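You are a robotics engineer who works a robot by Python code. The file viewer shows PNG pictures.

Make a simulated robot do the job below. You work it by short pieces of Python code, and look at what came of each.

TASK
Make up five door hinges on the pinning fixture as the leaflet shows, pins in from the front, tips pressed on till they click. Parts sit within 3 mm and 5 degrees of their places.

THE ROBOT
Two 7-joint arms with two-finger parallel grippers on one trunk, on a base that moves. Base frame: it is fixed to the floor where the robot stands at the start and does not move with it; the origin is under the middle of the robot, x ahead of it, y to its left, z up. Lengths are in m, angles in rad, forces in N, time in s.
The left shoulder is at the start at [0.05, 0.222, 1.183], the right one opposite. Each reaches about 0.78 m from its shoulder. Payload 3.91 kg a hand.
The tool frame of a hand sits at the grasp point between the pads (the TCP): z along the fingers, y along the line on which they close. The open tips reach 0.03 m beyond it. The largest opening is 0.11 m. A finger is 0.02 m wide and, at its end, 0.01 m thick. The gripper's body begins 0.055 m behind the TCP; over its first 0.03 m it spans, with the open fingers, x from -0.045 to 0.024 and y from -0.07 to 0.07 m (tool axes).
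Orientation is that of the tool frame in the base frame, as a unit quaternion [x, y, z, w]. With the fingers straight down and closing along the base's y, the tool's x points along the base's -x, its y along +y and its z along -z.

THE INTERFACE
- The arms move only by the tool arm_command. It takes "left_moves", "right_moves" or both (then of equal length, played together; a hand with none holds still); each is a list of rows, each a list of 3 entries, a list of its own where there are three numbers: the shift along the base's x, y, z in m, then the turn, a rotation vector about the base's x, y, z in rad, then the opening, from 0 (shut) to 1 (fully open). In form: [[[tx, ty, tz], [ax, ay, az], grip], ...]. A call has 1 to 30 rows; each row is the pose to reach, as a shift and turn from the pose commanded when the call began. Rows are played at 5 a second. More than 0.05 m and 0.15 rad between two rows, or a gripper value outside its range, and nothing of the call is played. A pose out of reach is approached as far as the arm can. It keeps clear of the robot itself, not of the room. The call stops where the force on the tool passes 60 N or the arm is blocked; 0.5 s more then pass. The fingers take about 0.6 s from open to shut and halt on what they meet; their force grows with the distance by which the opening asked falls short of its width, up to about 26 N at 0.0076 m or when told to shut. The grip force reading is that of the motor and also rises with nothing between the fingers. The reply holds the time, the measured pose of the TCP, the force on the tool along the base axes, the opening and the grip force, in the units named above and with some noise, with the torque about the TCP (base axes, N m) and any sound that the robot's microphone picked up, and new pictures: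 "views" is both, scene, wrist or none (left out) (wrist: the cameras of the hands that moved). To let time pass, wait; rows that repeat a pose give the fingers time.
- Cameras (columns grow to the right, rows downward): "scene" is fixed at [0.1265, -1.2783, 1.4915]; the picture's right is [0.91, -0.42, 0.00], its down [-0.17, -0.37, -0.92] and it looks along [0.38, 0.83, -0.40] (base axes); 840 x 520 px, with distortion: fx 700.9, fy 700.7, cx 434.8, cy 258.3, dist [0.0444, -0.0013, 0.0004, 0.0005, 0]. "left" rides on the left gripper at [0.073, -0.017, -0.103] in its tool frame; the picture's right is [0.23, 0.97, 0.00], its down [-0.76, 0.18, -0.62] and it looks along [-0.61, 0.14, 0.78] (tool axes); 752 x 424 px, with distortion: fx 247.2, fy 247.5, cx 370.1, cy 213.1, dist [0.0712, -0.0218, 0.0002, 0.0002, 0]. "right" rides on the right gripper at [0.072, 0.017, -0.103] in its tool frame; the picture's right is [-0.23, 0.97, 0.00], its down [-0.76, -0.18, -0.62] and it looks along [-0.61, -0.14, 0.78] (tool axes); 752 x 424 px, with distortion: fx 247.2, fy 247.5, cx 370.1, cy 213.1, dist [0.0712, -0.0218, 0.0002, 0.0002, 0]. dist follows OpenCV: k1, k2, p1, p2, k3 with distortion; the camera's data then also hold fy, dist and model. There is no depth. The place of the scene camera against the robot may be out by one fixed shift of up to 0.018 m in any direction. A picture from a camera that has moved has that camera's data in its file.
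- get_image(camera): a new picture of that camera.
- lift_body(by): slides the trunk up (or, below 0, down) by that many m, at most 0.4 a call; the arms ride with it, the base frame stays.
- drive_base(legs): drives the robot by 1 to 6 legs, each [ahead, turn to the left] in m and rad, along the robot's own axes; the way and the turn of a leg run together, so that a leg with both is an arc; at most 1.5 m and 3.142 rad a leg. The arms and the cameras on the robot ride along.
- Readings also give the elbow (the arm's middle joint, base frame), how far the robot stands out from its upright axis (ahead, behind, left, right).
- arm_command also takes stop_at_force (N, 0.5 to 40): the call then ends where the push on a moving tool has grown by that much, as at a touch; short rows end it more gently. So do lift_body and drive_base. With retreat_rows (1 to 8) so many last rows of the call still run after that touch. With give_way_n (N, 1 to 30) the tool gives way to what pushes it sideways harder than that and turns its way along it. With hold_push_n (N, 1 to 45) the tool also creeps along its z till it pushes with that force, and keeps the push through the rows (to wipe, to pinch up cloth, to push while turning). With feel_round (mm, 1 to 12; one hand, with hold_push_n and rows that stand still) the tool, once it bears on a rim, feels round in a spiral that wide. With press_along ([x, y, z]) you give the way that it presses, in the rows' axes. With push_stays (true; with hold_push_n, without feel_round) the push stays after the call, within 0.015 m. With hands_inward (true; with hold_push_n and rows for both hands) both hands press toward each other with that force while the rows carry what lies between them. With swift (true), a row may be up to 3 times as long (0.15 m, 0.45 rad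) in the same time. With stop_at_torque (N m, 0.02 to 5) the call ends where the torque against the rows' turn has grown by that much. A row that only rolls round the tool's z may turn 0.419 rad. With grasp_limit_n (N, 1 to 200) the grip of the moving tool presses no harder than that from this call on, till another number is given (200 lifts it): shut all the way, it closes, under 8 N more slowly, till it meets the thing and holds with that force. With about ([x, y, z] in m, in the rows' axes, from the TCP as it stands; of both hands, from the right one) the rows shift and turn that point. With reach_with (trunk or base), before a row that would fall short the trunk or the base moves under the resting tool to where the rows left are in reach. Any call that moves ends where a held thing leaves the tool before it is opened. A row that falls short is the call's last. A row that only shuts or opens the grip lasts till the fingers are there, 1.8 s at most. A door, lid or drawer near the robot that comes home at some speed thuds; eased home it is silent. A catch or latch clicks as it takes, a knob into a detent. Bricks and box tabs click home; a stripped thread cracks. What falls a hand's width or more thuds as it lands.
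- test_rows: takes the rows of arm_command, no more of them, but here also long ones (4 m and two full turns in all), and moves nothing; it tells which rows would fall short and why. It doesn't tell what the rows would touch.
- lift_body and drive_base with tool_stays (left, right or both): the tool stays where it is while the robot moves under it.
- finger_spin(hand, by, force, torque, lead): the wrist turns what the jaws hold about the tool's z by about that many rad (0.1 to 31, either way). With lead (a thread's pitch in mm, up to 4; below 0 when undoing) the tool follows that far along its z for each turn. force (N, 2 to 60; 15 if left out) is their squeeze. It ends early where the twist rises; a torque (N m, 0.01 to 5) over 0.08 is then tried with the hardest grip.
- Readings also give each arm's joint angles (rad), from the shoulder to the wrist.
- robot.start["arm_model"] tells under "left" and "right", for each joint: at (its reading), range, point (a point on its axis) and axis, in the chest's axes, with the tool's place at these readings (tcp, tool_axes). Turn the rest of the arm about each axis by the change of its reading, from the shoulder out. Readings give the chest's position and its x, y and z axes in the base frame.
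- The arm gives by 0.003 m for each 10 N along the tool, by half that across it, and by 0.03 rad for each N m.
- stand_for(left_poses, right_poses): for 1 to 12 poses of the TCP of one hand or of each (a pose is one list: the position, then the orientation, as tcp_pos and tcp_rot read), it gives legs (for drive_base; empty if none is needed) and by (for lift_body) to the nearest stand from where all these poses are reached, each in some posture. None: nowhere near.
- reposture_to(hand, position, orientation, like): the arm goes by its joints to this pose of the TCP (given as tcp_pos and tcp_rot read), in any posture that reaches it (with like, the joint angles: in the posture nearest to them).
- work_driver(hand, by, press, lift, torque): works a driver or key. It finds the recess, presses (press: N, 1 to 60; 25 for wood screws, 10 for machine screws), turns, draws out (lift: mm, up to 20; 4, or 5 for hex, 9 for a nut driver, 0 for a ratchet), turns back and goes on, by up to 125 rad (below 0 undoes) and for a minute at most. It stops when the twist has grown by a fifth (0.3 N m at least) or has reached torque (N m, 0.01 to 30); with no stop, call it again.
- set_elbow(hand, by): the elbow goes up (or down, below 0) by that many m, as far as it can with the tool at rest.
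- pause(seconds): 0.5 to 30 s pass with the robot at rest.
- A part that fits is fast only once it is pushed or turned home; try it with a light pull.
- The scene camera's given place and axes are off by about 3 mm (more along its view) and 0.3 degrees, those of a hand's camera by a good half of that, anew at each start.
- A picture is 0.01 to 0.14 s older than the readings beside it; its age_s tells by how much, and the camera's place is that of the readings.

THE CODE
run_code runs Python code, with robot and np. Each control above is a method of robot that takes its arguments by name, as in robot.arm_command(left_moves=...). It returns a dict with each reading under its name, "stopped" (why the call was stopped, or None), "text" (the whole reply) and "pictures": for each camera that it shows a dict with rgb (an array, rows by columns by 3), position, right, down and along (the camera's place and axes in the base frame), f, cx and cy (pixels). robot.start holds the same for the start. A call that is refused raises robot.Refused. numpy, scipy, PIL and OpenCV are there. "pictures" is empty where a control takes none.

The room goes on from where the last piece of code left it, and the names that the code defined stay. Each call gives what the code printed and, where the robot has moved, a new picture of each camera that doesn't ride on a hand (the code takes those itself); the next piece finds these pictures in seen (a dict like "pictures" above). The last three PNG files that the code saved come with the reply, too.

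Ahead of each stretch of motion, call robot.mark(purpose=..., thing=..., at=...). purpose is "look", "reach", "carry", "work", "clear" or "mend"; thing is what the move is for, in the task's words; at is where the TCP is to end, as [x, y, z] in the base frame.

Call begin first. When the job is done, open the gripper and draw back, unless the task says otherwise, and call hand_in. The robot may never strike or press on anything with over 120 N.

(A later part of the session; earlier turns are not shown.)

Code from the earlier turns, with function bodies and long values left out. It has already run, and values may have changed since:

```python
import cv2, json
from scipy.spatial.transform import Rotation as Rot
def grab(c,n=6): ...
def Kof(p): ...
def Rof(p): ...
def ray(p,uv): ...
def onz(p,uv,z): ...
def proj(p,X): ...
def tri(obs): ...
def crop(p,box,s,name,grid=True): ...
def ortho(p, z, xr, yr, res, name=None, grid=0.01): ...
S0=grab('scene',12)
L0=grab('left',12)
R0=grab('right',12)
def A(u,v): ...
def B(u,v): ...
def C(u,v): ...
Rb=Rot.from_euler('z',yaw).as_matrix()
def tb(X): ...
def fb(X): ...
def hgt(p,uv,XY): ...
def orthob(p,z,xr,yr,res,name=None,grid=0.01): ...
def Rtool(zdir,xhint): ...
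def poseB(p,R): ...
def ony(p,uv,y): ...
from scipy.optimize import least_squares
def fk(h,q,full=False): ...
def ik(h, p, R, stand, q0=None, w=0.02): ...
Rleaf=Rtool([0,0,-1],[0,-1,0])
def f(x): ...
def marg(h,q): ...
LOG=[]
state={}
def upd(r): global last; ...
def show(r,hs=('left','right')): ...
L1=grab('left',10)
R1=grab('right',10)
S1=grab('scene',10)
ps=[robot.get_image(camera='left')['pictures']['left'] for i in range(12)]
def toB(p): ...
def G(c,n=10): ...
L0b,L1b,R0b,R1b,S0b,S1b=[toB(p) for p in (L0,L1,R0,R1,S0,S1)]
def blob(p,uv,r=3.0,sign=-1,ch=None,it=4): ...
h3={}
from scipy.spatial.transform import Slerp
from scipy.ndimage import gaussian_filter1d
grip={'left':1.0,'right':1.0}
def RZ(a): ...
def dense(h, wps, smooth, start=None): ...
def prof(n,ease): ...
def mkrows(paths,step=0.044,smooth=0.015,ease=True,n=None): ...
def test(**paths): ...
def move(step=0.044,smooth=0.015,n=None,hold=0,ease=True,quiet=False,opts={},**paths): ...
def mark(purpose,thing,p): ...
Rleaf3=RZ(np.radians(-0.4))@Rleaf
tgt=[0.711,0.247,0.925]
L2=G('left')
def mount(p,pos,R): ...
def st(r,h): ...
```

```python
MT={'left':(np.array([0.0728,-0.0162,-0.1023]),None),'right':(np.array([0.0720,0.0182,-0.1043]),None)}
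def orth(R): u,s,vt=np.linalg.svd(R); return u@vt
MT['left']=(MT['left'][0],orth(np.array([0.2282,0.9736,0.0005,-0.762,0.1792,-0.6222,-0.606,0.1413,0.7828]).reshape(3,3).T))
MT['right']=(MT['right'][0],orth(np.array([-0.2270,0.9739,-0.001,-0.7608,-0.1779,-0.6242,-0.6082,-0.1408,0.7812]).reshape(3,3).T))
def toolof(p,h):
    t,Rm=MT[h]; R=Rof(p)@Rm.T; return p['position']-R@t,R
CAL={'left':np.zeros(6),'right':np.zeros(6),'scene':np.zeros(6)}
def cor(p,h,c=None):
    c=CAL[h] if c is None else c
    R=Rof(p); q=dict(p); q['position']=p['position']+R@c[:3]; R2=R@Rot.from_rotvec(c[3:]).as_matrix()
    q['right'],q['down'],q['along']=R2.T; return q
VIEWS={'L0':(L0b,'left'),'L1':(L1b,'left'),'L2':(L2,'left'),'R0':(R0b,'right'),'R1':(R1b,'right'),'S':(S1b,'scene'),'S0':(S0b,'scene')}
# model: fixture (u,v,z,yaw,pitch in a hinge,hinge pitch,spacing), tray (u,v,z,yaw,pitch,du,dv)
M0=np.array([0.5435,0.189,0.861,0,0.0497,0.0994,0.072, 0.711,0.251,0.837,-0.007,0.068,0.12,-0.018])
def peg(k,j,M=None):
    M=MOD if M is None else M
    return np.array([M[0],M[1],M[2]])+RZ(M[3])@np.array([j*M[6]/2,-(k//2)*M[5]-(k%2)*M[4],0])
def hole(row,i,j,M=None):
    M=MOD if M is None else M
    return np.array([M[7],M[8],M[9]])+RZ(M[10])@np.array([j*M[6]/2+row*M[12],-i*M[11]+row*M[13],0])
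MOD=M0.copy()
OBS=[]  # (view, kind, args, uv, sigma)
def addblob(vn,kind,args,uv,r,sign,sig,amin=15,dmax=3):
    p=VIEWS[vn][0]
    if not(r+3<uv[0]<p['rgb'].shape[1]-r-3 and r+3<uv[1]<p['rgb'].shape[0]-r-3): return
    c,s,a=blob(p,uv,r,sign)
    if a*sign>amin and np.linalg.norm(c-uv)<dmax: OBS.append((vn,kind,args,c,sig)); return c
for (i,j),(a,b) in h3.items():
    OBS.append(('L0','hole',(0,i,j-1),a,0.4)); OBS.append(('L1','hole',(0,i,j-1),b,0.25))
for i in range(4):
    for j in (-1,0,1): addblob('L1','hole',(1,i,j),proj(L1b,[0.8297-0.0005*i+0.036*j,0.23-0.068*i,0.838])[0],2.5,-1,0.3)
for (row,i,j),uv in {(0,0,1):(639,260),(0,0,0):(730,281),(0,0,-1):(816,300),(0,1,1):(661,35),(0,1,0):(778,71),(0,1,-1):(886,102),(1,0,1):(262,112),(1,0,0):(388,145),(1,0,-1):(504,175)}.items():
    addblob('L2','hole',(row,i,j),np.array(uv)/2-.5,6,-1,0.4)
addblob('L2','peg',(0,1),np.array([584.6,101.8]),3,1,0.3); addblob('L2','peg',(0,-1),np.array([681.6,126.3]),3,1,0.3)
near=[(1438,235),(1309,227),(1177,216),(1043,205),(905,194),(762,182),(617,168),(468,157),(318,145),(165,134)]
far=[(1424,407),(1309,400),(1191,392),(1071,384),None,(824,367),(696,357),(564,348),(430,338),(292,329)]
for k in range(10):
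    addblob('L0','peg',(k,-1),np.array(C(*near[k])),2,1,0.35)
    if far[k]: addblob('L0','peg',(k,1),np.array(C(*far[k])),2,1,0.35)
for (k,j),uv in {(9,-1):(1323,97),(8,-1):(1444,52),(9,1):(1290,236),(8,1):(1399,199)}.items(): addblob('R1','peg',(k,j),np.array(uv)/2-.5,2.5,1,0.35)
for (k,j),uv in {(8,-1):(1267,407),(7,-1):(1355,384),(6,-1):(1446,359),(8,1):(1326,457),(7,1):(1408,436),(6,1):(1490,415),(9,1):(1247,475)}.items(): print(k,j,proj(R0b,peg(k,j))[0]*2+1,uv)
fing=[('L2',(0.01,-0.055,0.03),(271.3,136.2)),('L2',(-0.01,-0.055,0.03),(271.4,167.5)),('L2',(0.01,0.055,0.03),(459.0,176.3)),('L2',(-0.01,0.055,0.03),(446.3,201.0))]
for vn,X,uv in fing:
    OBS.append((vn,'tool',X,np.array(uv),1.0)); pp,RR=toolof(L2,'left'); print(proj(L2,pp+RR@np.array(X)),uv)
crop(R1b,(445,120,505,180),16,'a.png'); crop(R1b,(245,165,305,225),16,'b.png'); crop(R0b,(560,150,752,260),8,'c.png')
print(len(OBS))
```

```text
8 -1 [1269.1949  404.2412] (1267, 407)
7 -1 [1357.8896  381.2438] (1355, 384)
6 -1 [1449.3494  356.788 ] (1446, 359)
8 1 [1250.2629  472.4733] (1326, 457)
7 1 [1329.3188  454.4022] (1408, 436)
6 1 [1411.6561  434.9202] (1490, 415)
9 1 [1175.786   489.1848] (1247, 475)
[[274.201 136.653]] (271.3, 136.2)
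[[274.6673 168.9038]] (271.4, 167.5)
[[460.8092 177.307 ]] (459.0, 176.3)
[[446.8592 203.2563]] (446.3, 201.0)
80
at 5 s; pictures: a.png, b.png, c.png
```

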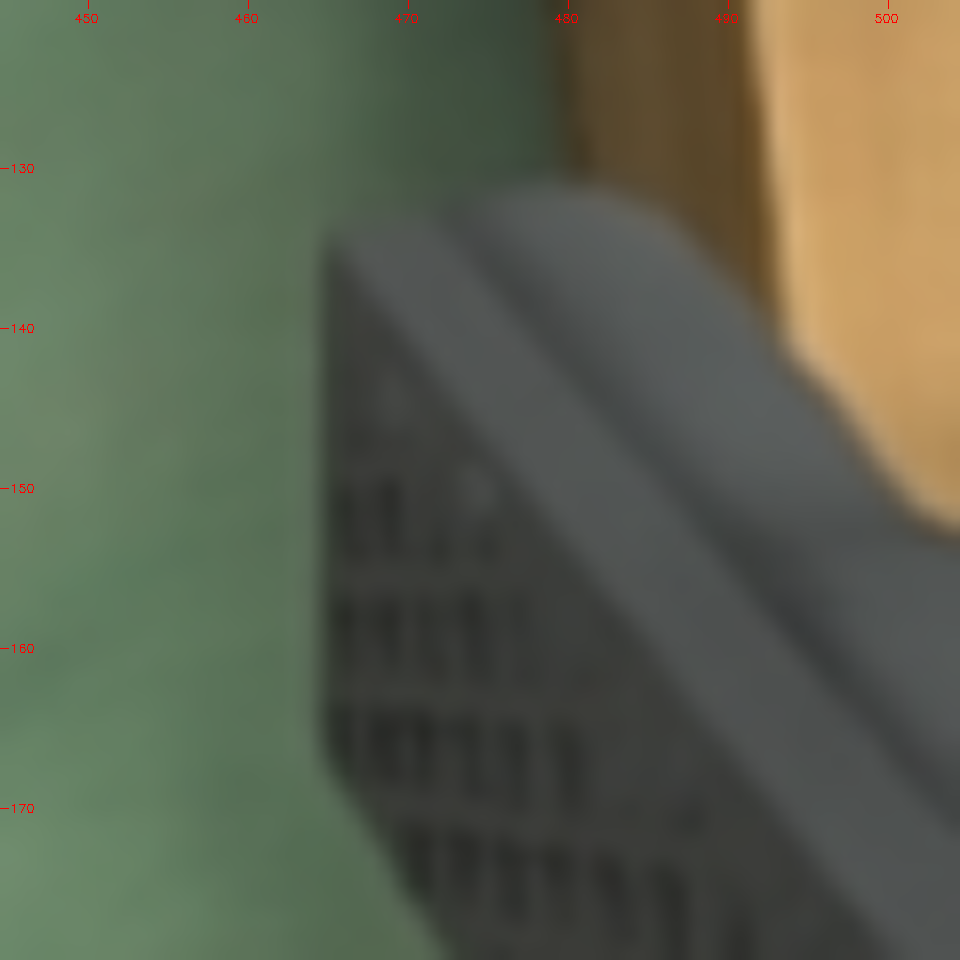

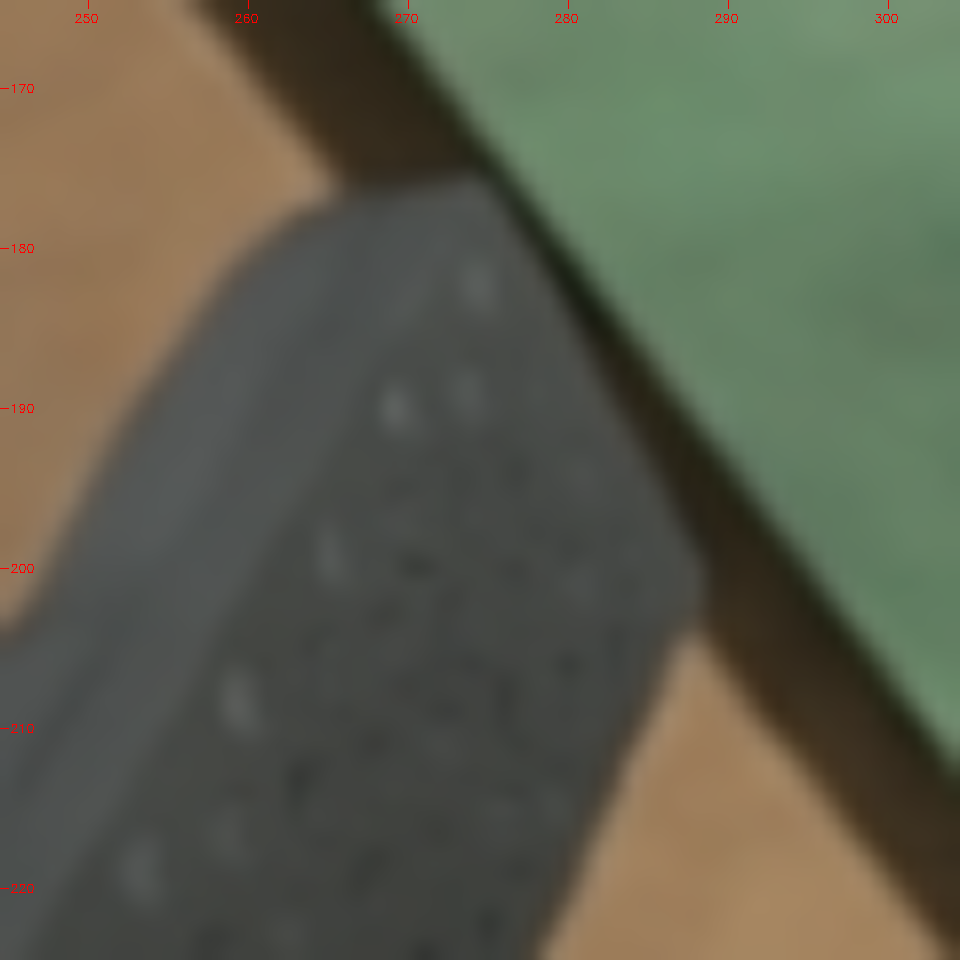

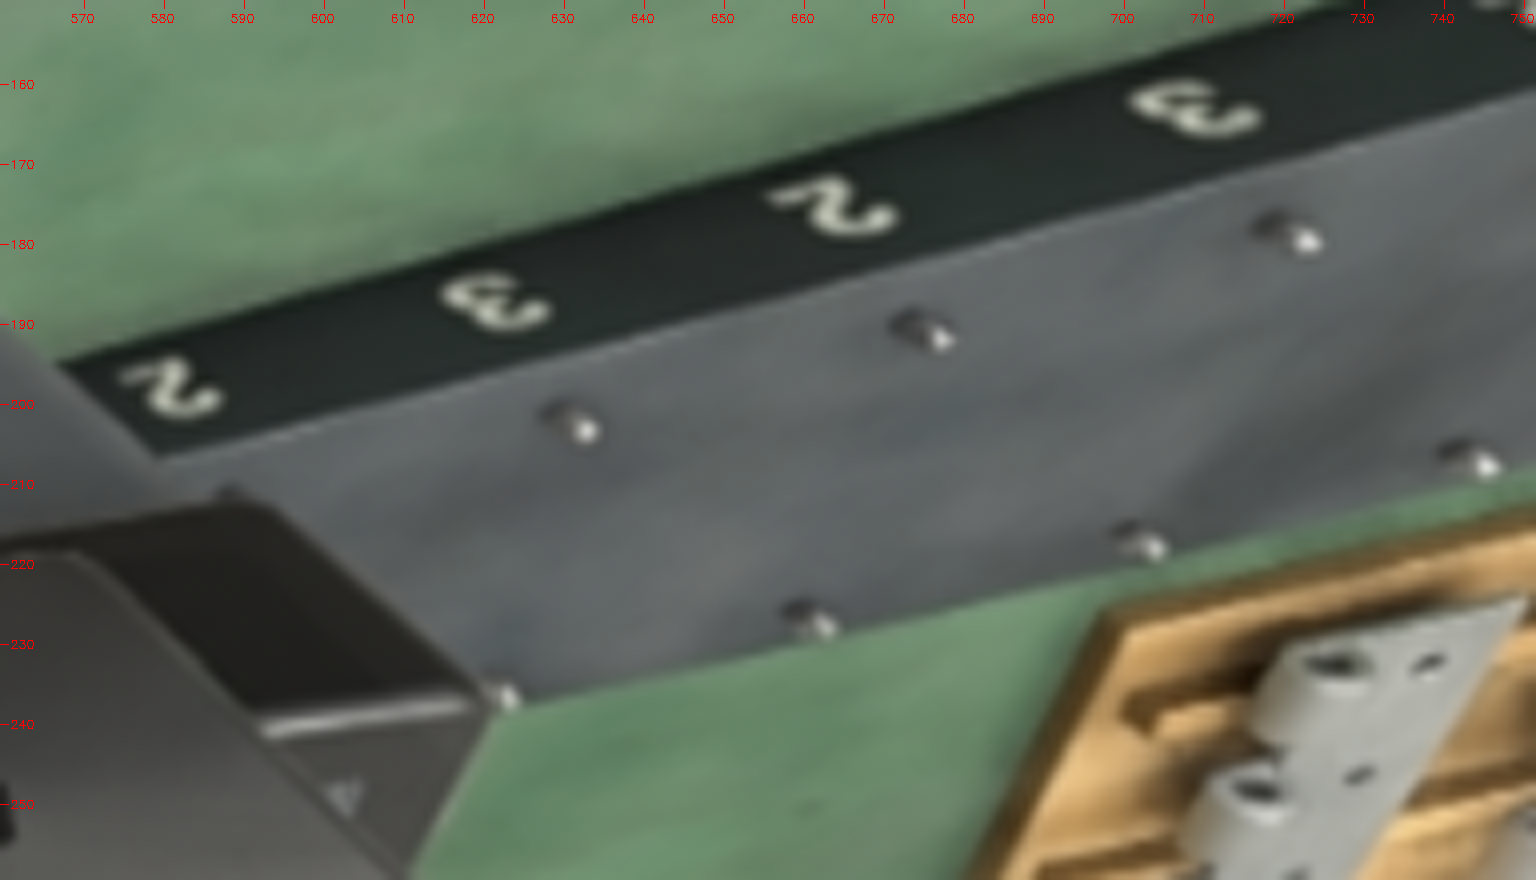

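```python
for (k,j),uv in {(8,-1):(585,429),(7,-1):(941,337),(6,-1):(1307,240),(7,1):(824,624),(6,1):(1155,546),(5,1):(1486,464)}.items():
    addblob('R0','peg',(k,j),np.array([560+uv[0]/8-.5,150+uv[1]/8-.5]),2,1,0.4)
for X,uv in [((0.01,0.055,0.03),(464.6,134.0)),((-0.01,0.055,0.03),(464.6,166.5)),((0.01,-0.055,0.03),(274.8,175.4)),((-0.01,-0.055,0.03),(289.3,200.6))]:
    OBS.append(('R1','tool',X,np.array(uv),1.0))
for (k,j),uv in {(9,-1):(570,826),(8,-1):(478,757),(7,-1):(394,692),(6,-1):(313,630),(5,-1):(234,569),(4,-1):(158,515),(8,1):(697,695),(7,1):(607,633),(6,1):(521,573),(5,1):(442,517),(4,1):(364,464),(3,1):(291,411),(2,1):(220,363),(1,1):(155,316)}.items():
    OBS.append(('S0','peg',(k,j),np.array(A(*uv)),0.6))
FREE={}  # free landmarks
def land(o,M,fr):
    vn,kind,args,uv,sg=o
    if kind=='peg': return peg(*args,M)
    if kind=='hole': return hole(*args,M)
    if kind=='free': return fr[args]
    if kind=='tool':
        pp,RR=toolof(*VIEWS[vn]); return pp+RR@np.array(args)
def BA(verbose=True):
    global MOD
    fk_=list(FREE); vs=[v for v in VIEWS if VIEWS[v][1]!='scene']
    def un(x):
        cal={'left':x[0:6],'right':x[6:12],'scene':x[12:18]}; M=x[18:32]; fr={k:x[32+3*i:35+3*i] for i,k in enumerate(fk_)}
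        o=32+3*len(fk_); dv={v:x[o+6*i:o+6*i+6] for i,v in enumerate(vs)}
        return cal,M,fr,dv
    def f(x,raw=False):
        cal,M,fr,dv=un(x); res=[]; per={}
        for v,(p,h) in VIEWS.items():
            os_=[o for o in OBS if o[0]==v]
            if not os_: continue
            q=cor(p,h,cal[h]+(dv[v] if v in dv else 0))
            e=proj(q,[land(o,M,fr) for o in os_])-np.array([o[3] for o in os_]); per[v]=e
            res.append((e/np.array([o[4] for o in os_])[:,None]).ravel())
        if raw: return per
        for h in ('left','right'): res.append(cal[h]/np.array([.0013]*3+[.003]*3))
        res.append(cal['scene']/np.array([.008]*3+[.005]*3))
        for v in dv: res.append(dv[v]/np.array([.00015]*3+[.0003]*3))
        return np.concatenate(res)
    x0=np.r_[CAL['left'],CAL['right'],CAL['scene'],MOD,np.ravel([FREE[k] for k in fk_]),np.zeros(6*len(vs))]
    s=least_squares(f,x0,x_scale=1e-3,loss='soft_l1',f_scale=2,max_nfev=30)
    cal,M,fr,dv=un(s.x); CAL.update(cal); MOD=M.copy(); FREE.update(fr)
    sd=np.sqrt(np.diag(np.linalg.inv(s.jac.T@s.jac)))
    if verbose:
        for i,h in enumerate(CAL): print(h,(CAL[h]*1000).round(2),'+-',(sd[6*i:6*i+6]*1000).round(2))
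        print('MOD',(MOD*1000).round(2)); print('sd ',(sd[18:32]*1000).round(2))
        print({v:round(float(np.sqrt((e**2).mean())),2) for v,e in f(s.x,True).items()})
    return f(s.x,True)
e=BA()
print(e['L2']); print(e['R1'])
print(toolof(L2,'left'))
```

```text
left [ 1.21  0.46 -0.68  0.76  3.43  0.11] +- [0.37 0.43 0.57 1.1  1.03 0.91]
right [-1.1  -0.89  2.22 -2.16  2.95 -0.22] +- [0.44 0.46 0.73 1.95 1.33 1.34]
scene [ 7.65  1.44 -4.35  1.51 -1.35 -2.64] +- [4.41 4.36 6.54 2.99 2.97 4.09]
MOD [546.62 190.09 859.79   1.74  49.96  99.92  72.01 710.23 252.26 837.22  -6.04  68.06 119.69 -18.04]
sd  [0.28 0.24 0.61 1.02 0.16 0.11 0.13 0.23 0.26 0.75 1.28 0.1  0.24 0.17]
{'L0': 0.13, 'L1': 0.1, 'L2': 0.67, 'R0': 0.18, 'R1': 0.57, 'S0': 0.16}
[[ 0.0965  0.1275]
 [ 0.118   0.0508]
 [-0.0739 -0.0062]
 [ 0.0878 -0.1065]
 [-0.0617 -0.0869]
 [-0.3043 -0.218 ]
 [-0.2638 -0.209 ]
 [ 0.163   0.0447]
 [ 0.214  -0.2312]
 [ 0.1024  0.0829]
 [-0.163  -0.0119]
 [ 0.3126  0.0843]
 [ 0.8146  0.9799]
 [-1.4029  0.6734]
 [-2.3699  1.8158]]
[[ 0.1361 -0.1967]
 [-0.2679 -0.1721]
 [ 0.1144  0.0162]
 [-0.0267 -0.1121]
 [-0.7741  0.1035]
 [-1.2449  0.2166]
 [ 1.156  -0.5528]
 [ 0.931   0.5231]]
(array([0.7096, 0.2485, 0.9258]), array([[-0.0051, -1.    , -0.0031],
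       [-1.    ,  0.0051,  0.0018],
       [-0.0018,  0.0031, -1.    ]]))
at 5 s; pictures: none, as the robot has not moved
```

```python
def V(n): return cor(*VIEWS[n])
print('far-left top',tri([(V('L2'),(531.5,137.8)),(V('L0'),C(1488,426))]))
print('near-left top',tri([(V('L2'),(647.2,164.5)),(V('L0'),C(1516,198))]))
print('near-right top',tri([(V('R1'),(622.5,46.5)),(V('L0'),C(78,88)),(V('S0'),A(595,905)),(V('R0'),(579,206.7))]))
print('far-right top',tri([(V('R1'),(607.5,134.5)),(V('L0'),C(248,347)),(V('S0'),A(885,815))]))
print('near-right bottom',tri([(V('R1'),(599,44)),(V('L0'),C(158,66)),(V('S0'),A(597,1008)),(V('R0'),(566.5,195))]))
print('table nl',tri([(V('L2'),(647,237)),(V('L0'),(472.5,8)),(V('S0'),(227.3,251.5))]))
print('tray nl',tri([(V('L2'),(415.5,178)),(V('L0'),C(1592,515)),(V('L1'),(468.5,71))]))
print('leaf corner nl',tri([(V('L2'),(417.5,167)),(V('L1'),(458.3,76.5))]))
for j in (-1,0,1): print(hole(0,0,j))
ortho(V('L2'),0.853,(0.48,0.62),(0.12,0.26),0.00015,'a.png',0.01);
ortho(V('L2'),0.838,(0.65,0.89),(0.2,0.29),0.0002,'b.png',0.01);
```

```text
far-left top (array([0.5938, 0.2198, 0.8514]), [array([-0.6,  1. ]), array([-0.4, -0.1])])
near-left top (array([0.4971, 0.2195, 0.8517]), [array([ 0.1, -0.2]), array([0.1, 0. ])])
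near-right top (array([ 0.4992, -0.2827,  0.8524]), [array([ 7.1, -2.7]), array([3.6, 0.2]), array([-2.6, -1.1]), array([-8.6,  3. ])])
far-right top (array([ 0.5953, -0.2884,  0.8522]), [array([-0.5, -0. ]), array([ 0.2, -0. ]), array([-0. , -0.3])])
near-right bottom (array([ 0.4989, -0.2832,  0.8214]), [array([ 7.2, -3.3]), array([3.4, 0.6]), array([-2.5, -1.3]), array([-8.9,  2.8])])
table nl (array([0.3785, 0.3017, 0.8203]), [array([-0.2,  0. ]), array([-1. ,  1.5]), array([-0.8, -0.1])])
tray nl (array([0.6548, 0.2827, 0.8243]), [array([-0.3, -0.1]), array([-0.2,  0.1]), array([ 0.4, -0.3])])
leaf corner nl (array([0.6609, 0.2653, 0.8372]), [array([ 0. , -0.1]), array([0., 0.])])
[0.6742 0.2525 0.8372]
[0.7102 0.2523 0.8372]
[0.7462 0.252  0.8372]
at 5 s; pictures: a.png, b.png
```

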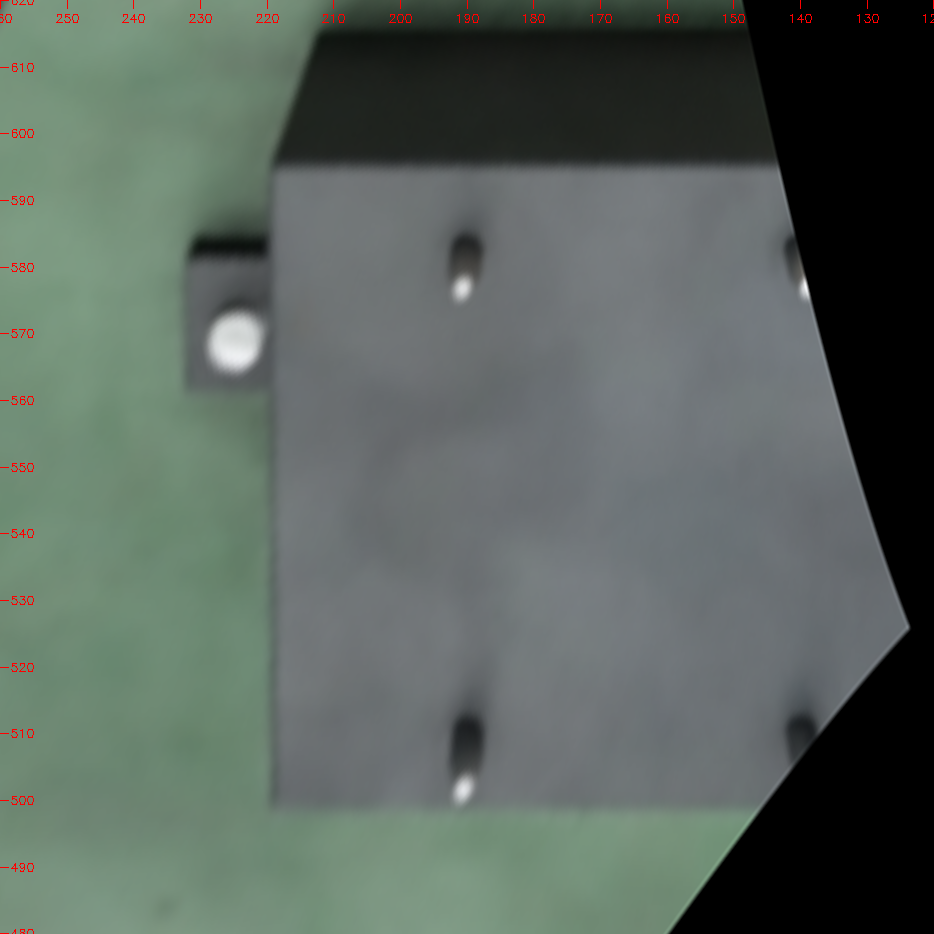

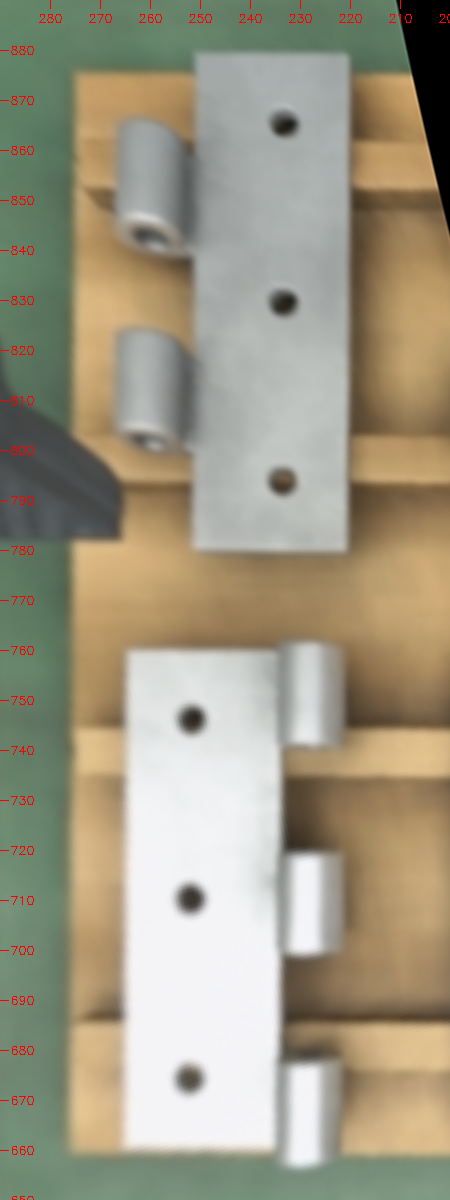

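```python
PAIRS={'left':[],'right':[]}
def sync(h):
    p=toB(robot.get_image(camera=h)['pictures'][h])
    if h+'_tcp_pos' in last: PAIRS[h].append(mount(p,*st(last,h)))
    state[h]=toolof(p,h); return state[h]
def perr(h,p,R):
    a,b=state[h]; return ((a-np.array(p))*1000).round(2),np.degrees(Rot.from_matrix(b@R.T).as_rotvec()).round(2)
def view(h,name=None,n=8):
    p=G(h,n)
    if name: VIEWS[name]=(p,h)
    return cor(p,h)
sync('left')
Rleaf3=RZ(MOD[10])@Rleaf
tgt=hole(0,0,0)+np.array([0,-0.003,0]); tgt[2]=0.8615
mark('reach','first 3-knuckle leaf',tgt)
r=move(left=[(tgt,Rleaf3,1.0)],step=0.022)
sync('left'); print(perr('left',tgt,Rleaf3))
L3=view('left','L3'); crop(L3,(200,0,560,260),4,'a.png');
```

```text
t 6.1 stopped None
left p [0.7097 0.2496 0.86  ] F [-0.2 -0.5 -1.2] M [ 0.01 -0.   -0.01] w 0.1101 gf 0.1 q [ 1.31  1.09 -1.66  1.57 -1.7   1.25 -0.91]
  > left joints allow a turn about the tool's z of: [2.094, -3.84]
(array([-0.83,  0.07,  1.74]), array([ 0.17,  0.08, -0.22]))
at 6 s; pictures: scene, a.png
```

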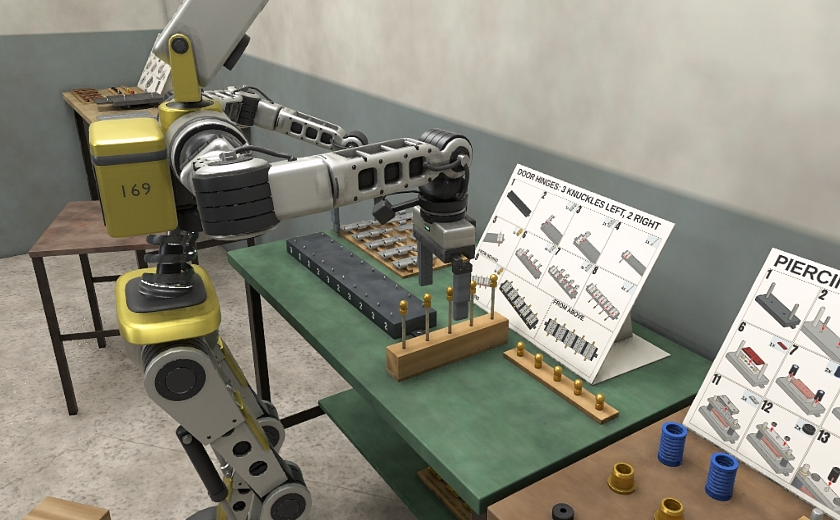

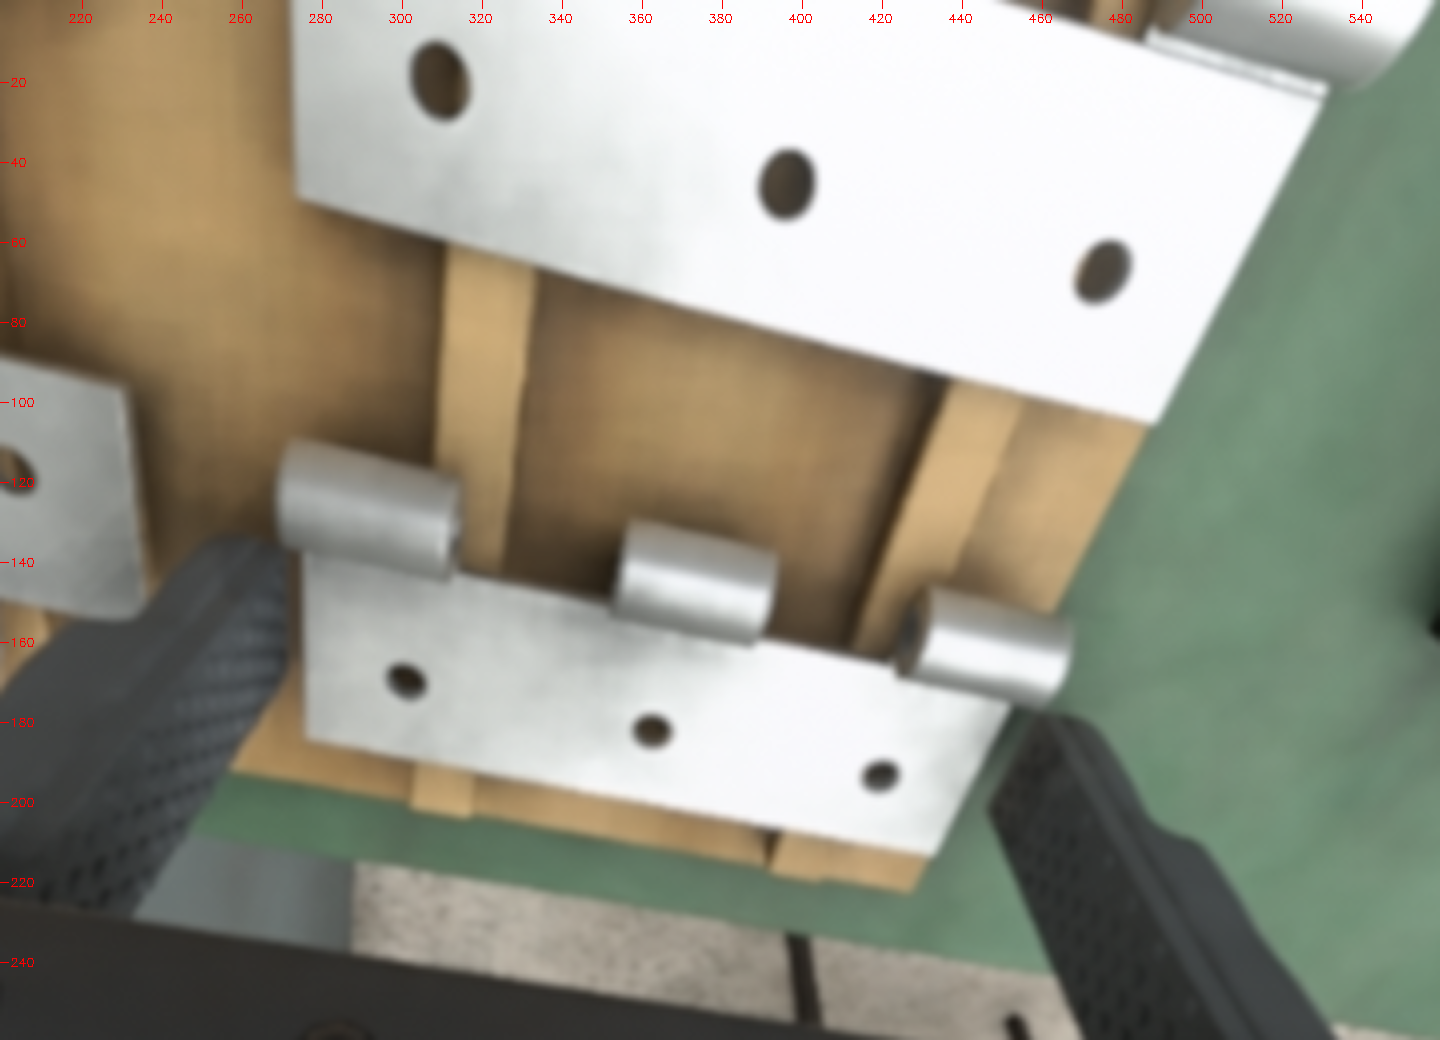

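```python
sync('left'); print(perr('left',tgt,Rleaf3)); print(toolof(*VIEWS['L3'])[0])
L3=view('left','L3')
def findhole(p,X,win=0.006,res=0.0001,dbg=None):
    # centre of a dark round hole in a bright plate, in the plane z=X[2]
    xs=np.arange(-win,win+1e-9,res); U,W=np.meshgrid(xs,xs,indexing='ij')
    Pn=np.c_[X[0]+U.ravel(),X[1]+W.ravel(),np.full(U.size,X[2])]
    uv=proj(p,Pn).astype(np.float32).reshape(*U.shape,2)
    g=cv2.remap(p['rgb'][...,2].astype(np.float32),uv[...,0],uv[...,1],cv2.INTER_CUBIC)
    U2,W2,g2=U[::3,::3],W[::3,::3],g[::3,::3]
    w=np.clip(np.percentile(g,75)-g,0,None)**3; c0=[(w*U).sum()/w.sum(),(w*W).sum()/w.sum()]
    def f(x):
        d=np.hypot(U2-x[0],W2-x[1]); m=x[3]+x[6]*U2/win+x[7]*W2/win+(x[4]-x[3])/(1+np.exp(np.clip((d-x[2])/x[5],-40,40)))
        return (m-g2).ravel()
    s=least_squares(f,[c0[0],c0[1],0.0028,np.percentile(g,75),g.min(),0.0003,0,0],x_scale=[1e-3,1e-3,1e-3,50,50,1e-4,10,10],loss='soft_l1',f_scale=10)
    return np.array([X[0]+s.x[0],X[1]+s.x[1],X[2]]),s.x[2]
for row,i,j in [(0,0,-1),(0,0,0),(0,0,1),(0,1,-1),(0,1,0),(0,1,1),(1,0,-1)]:
    X,rad=findhole(L3,hole(row,i,j)); print(row,i,j,((X-hole(row,i,j))*1000).round(2),round(rad*1000,2))
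    OBS.append(('L3','hole',(row,i,j),proj(L3,X)[0],0.3))
e=BA(); print(e['L3'])
```

```text
(array([-0.83,  0.07,  1.74]), array([ 0.17,  0.08, -0.22]))
[0.7094 0.2493 0.8632]
0 0 -1 [-0.26  1.59  0.  ] 2.74
0 0 0 [0.23 1.59 0.  ] 2.79
0 0 1 [0.72 1.4  0.  ] 2.63
0 1 -1 [-0.41  0.66  0.  ] 2.9
0 1 0 [0.17 0.62 0.  ] 2.97
0 1 1 [0.6  0.56 0.  ] 2.94
1 0 -1 [1.72 1.25 0.  ] 2.87
left [ 1.84 -0.07 -0.79 -1.2   2.04 -0.01] +- [0.34 0.42 0.57 1.04 0.98 0.91]
right [-1.12 -0.86  2.2  -2.18  3.35  0.31] +- [0.45 0.46 0.73 1.96 1.34 1.33]
scene [ 7.82  1.33 -3.61  1.65 -1.46 -2.49] +- [4.42 4.36 6.48 2.98 2.97 4.08]
MOD [546.92 190.17 860.15   1.13  49.96  99.93  71.77 710.15 251.97 838.69  -6.94  67.84 119.38 -18.01]
sd  [0.28 0.24 0.61 1.01 0.16 0.11 0.12 0.22 0.25 0.69 1.21 0.08 0.2  0.13]
{'L0': 0.14, 'L1': 0.09, 'L2': 0.75, 'R0': 0.17, 'R1': 0.58, 'S0': 0.16, 'L3': 0.27}
[[ 0.0141 -0.1968]
 [ 0.0592 -0.2309]
 [ 0.1184  0.0203]
 [-0.2027 -0.167 ]
 [-0.0298 -0.0447]
 [-0.1322  0.0685]
 [ 0.8938 -0.0041]]
at 6 s; pictures: none, as the robot has not moved
```

```python
print(last['text'])
def fkB(r,h):
    P_,RR=fk(h,r[h+'_joint angles']); Cx=orth(np.array(r['chest axes']).T)
    return tb(np.array(r['chest position'])+Cx@P_),Rb.T@Cx@RR
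print(fkB(last,'left')[0])
p=robot.get_image(camera='left')['pictures']['left']; print({k:v for k,v in p.items() if k!='rgb'})
r=upd(robot.pause(seconds=0.5)); show(r,('left',)); print(fkB(r,'left')[0], r['chest position'])
p=robot.get_image(camera='left')['pictures']['left']; print(toolof(toB(p),'left')[0],p['age_s'])
L3n=view('left'); print(np.abs(L3n['rgb'].astype(float)-L3['rgb']).mean())
for j in (-1,0,1): print(proj(L3n,findhole(L3n,hole(0,0,j))[0]),[o[3] for o in OBS if o[0]=='L3' and o[2]==(0,0,j)])
```

```text
time_s: 6.1
left_tcp_pos: [0.6581, 0.3645, 0.86]
left_tcp_rot: [0.761, -0.649, 0.001, 0.0]
left_wrist_force: [-0.1, -0.5, -1.2]
left_moment: [0.01, 0.0, -0.01]
left_width: 0.1101
left_finger_force: 0.1
left_joint angles: [1.312, 1.094, -1.662, 1.571, -1.695, 1.253, -0.909]
left_elbow: [0.4093, 0.4771, 1.1413]
right_tcp_pos: [0.5218, -0.454, 1.0544]
right_tcp_rot: [0.0, 1.0, 0.001, 0.0]
right_wrist_force: [-0.5, -0.6, -0.2]
right_moment: [-0.03, 0.05, 0.0]
right_width: 0.11
right_finger_force: 0.1
right_joint angles: [0.667, 1.791, -0.593, 1.983, 1.763, -1.58, 0.283]
right_elbow: [0.2369, -0.5117, 1.2392]
left joints allow a turn about the tool's z of: [2.094, -3.84]
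trunk travel left (down, up): [-0.425, 0.057]
robot x, y, heading: [0.2088, 0.0001, 0.002]
stands out: [0.518, 0.293, 0.539, 0.577]
chest position: [0.2104, 0.0005, 1.1847]
chest axes: [[1.0, -0.0014, 0.0], [0.0014, 1.0, 0.0], [0.0, 0.0, 1.0]]
[0.7092 0.2489 0.8606]
{'position': array([0.6855, 0.2945, 0.9653]), 'right': array([-0.9257, -0.3782, -0.0001]), 'down': array([-0.2954,  0.7228,  0.6248]), 'along': array([-0.2363,  0.5784, -0.7808]), 'f': 247.2, 'cx': 370.1, 'cy': 213.1, 'fy': 247.5, 'dist': array([ 0.0712, -0.0218,  0.0002,  0.0002,  0.    ]), 'model': 'radial', 'age_s': 0.05}
t 6.6 stopped None
left p [0.7096 0.2498 0.8604] F [ 0.3 -0.6  0.1] M [ 0.01 -0.    0.02] w 0.1101 gf 0.1 q [ 1.31  1.1  -1.66  1.57 -1.7   1.25 -0.91]
[0.7094 0.2491 0.8615] [0.2104, 0.0005, 1.1847]
[0.7092 0.2494 0.8636] 0.026
2.875131724207146
[[419.344 193.109]] [array([419.6471, 193.5665])]
[[362.4717 181.8149]] [array([362.6616, 182.373 ])]
[[301.2006 169.2247]] [array([301.272 , 169.7862])]
at 7 s; pictures: scene
```

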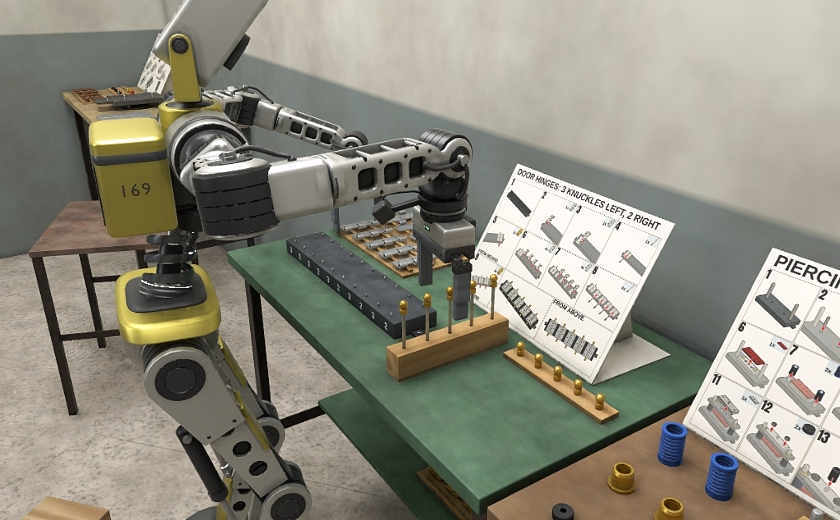

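```python
VIEWS['L3']=(G('left',8),'left')
OBS[:]=[o for o in OBS if not(o[0] in('L2','L3') and o[1]=='hole')]
for vn,lst in {'L2':[(0,0,-1),(0,0,0),(0,0,1),(0,1,-1),(0,1,0),(0,1,1),(1,0,-1),(1,0,0),(1,0,1)],'L3':[(0,0,-1),(0,0,0),(0,0,1),(0,1,-1),(0,1,0),(0,1,1)]}.items():
    p=V(vn); pts=[];uvs=[]
    for a in lst:
        X,rad=findhole(p,hole(*a)); uv=proj(p,X)[0]; OBS.append((vn,'hole',a,uv,0.25))
        if a[0]==0:
            M=MOD.copy(); M[6]=0.072; M[11]=0.068
            pts.append(hole(*a,M)); uvs.append(uv)
    def f(x):
        q=dict(p); q['position']=p['position']+x; return (proj(q,pts)-uvs).ravel()
    s=least_squares(f,np.zeros(3),x_scale=1e-3); print(vn,(s.x*1000).round(2),f(s.x).round(2))
    def f(x): return (proj(cor(p,'left',x),pts)-uvs).ravel()
    s=least_squares(f,np.zeros(6),x_scale=1e-3); print(vn,(Rof(p)@s.x[:3]*1000).round(2),np.degrees(Rof(p)@s.x[3:]).round(2),f(s.x).round(2))
```

```text
L2 [ 0.29 -0.05  1.47] [-0.08  0.01  0.07 -0.   -0.01  0.04 -0.06  0.05  0.06 -0.01  0.01 -0.07]
L2 [-0.33 -0.33  1.44] [ 0.08 -0.18 -0.04] [-0.05  0.03  0.09 -0.02  0.03  0.01 -0.03  0.03  0.02 -0.01 -0.04 -0.03]
L3 [-0.07 -0.38 -0.19] [ 0.18 -0.13  0.09 -0.12  0.03  0.1  -0.01 -0.02  0.03  0.05 -0.21  0.06]
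L3 [-0.36  0.04  0.04] [-0.18 -0.14  0.05] [ 0.13  0.03  0.02 -0.08 -0.03  0.   -0.07  0.05  0.04  0.02 -0.04 -0.04]
at 7 s; pictures: none, as the robot has not moved
```

```python
def rel(h,d,rv=(0,0,0),g=None,n=1,hold=0,opts={},quiet=False,ease=True):
    g=grip[h] if g is None else g
    rows=[[fb(np.array(d)*f).tolist(),fb(np.array(rv)*f).tolist(),g] for f in prof(n,ease)]
    rows+=[rows[-1]]*hold
    r=upd(robot.arm_command(**{h+'_moves':rows},**opts)); grip[h]=g; LOG.append(r['text'])
    if not quiet: show(r,(h,))
    return r
mark('reach','first 3-knuckle leaf',tgt)
r=rel('left',[0.0008,0,0],g=0.83,hold=2)
sync('left'); L4=view('left'); 
for j in (-1,0,1): print((findhole(L4,hole(0,0,j))[0]-hole(0,0,j))*1000)
print(state['left'][0])
crop(L4,(200,0,560,260),4,'a.png');
```

```text
t 7.6 stopped None
left p [0.7099 0.2482 0.8619] F [-0.9  1.5  2.9] M [0.02 0.02 0.  ] w 0.0997 gf 23.4 q [ 1.31  1.1  -1.66  1.57 -1.7   1.25 -0.91]
  > left joints allow a turn about the tool's z of: [2.094, -3.84]
[-1.9022 -1.5235  0.    ]
[-2.1444 -1.5559  0.    ]
[-2.4296 -1.684   0.    ]
[0.7089 0.2487 0.8624]
at 8 s; pictures: scene, a.png
```

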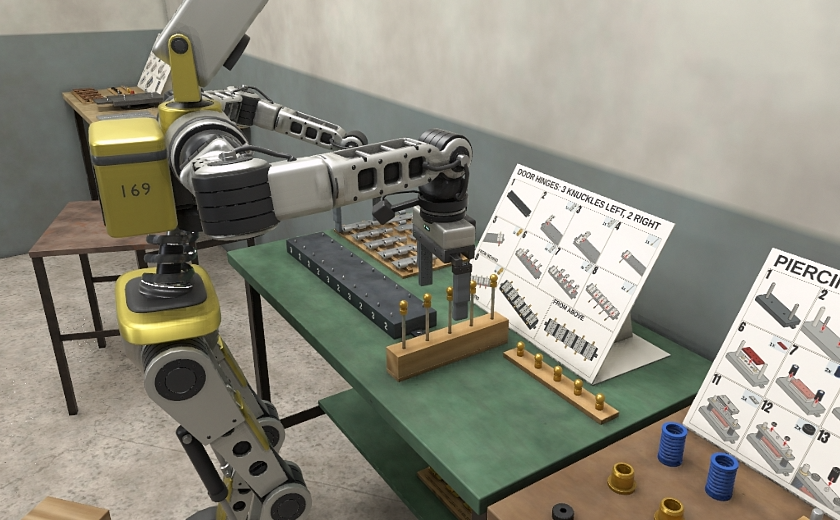

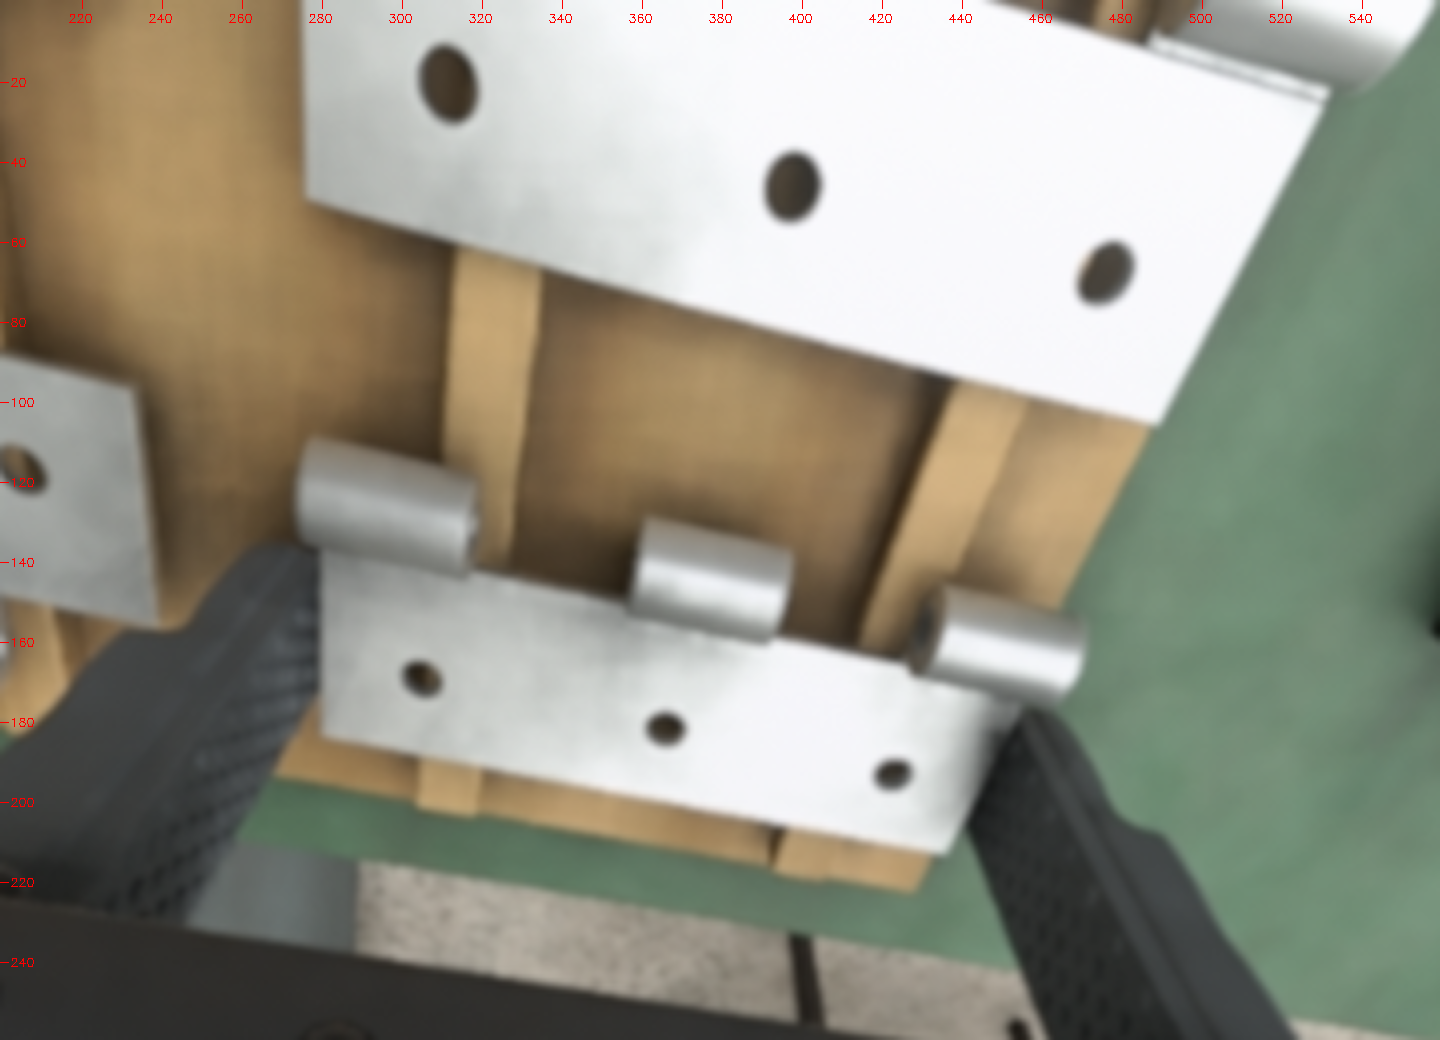

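```python
VIEWS['L4']=(G('left',8),'left')
for vn in ('L3','L4'):
    p=V(vn); lst=[(0,1,-1),(0,1,0),(0,1,1),(1,0,-1)]
    uvs=[proj(p,findhole(p,hole(*a))[0])[0] for a in lst]; pts=[hole(*a) for a in lst]
    def f(x):
        q=dict(p); q['position']=p['position']+x; return (proj(q,pts)-uvs).ravel()
    s=least_squares(f,np.zeros(3),x_scale=1e-3); tp,RR=toolof(*VIEWS[vn]); print(vn,'given',tp,'by picture',tp+s.x,f(s.x).round(2),np.degrees(Rot.from_matrix(RR@Rleaf.T).as_rotvec()).round(2))
print(st(last,'left')[0],fkB(last,'left')[0],last['chest position'],last['chest axes'])
print(np.degrees(Rot.from_matrix(st(last,'left')[1]@Rleaf.T).as_rotvec()).round(2),np.degrees(Rot.from_matrix(fkB(last,'left')[1]@Rleaf.T).as_rotvec()).round(2))
```

```text
L3 given [0.7092 0.2494 0.8636] by picture [0.7091 0.2493 0.8628] [ 0.12 -0.05  0.01 -0.02 -0.41 -0.07  0.34  0.17] [ 0.16  0.06 -0.55]
L4 given [0.7089 0.2487 0.8624] by picture [0.7099 0.2492 0.8631] [ 0.08 -0.18 -0.02 -0.12 -0.29  0.04  0.27  0.29] [-0.16 -0.13 -0.57]
[0.7099 0.2482 0.8619] [0.7095 0.2487 0.8616] [0.2101, 0.0005, 1.1848] [[1.0, -0.0014, 0.0003], [0.0014, 1.0, 0.0001], [-0.0003, -0.0001, 1.0]]
[-0.18 -0.15 -0.52] [-0.1  -0.15 -0.65]
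at 8 s; pictures: none, as the robot has not moved
```

```python
def sync(h):
    p=toB(robot.get_image(camera=h)['pictures'][h]); a=toolof(p,h); b=st(last,h); c=fkB(last,h)
    pos=0.25*a[0]+0.5*b[0]+0.25*c[0]
    R=orth(a[1]+b[1]+0.5*c[1]); state[h]=(pos,R); return state[h]
sync('left')
Rfix=RZ(MOD[3])@Rleaf
p0=state['left'][0]
hov=peg(0,0)+np.array([0,-0.003,0]); hov[2]=0.895
mark('carry','first 3-knuckle leaf',hov-np.array([0,0,0.016]))
r=move(left=[(p0+[0,0,0.05],None,None),(hov+[0.01,0,0.022],Rfix,None),(hov,Rfix,None)],smooth=0.01,step=0.04)
sync('left'); print(perr('left',hov,Rfix))
L5=view('left','L5'); crop(L5,(200,0,560,260),4,'a.png');
```

```text
t 9.5 stopped None
left p [0.5493 0.1869 0.8952] F [ 0.5 -0.2 -1.3] M [-0.02 -0.01  0.  ] w 0.0997 gf 22.7 q [ 1.35  1.32 -1.74  2.31 -1.88  1.33 -0.37]
  > left joints allow a turn about the tool's z of: [2.618, -3.316]
(array([ 1.58, -0.08,  0.68]), array([ 0.05, -0.07, -0.  ]))
at 10 s; pictures: scene, a.png
```

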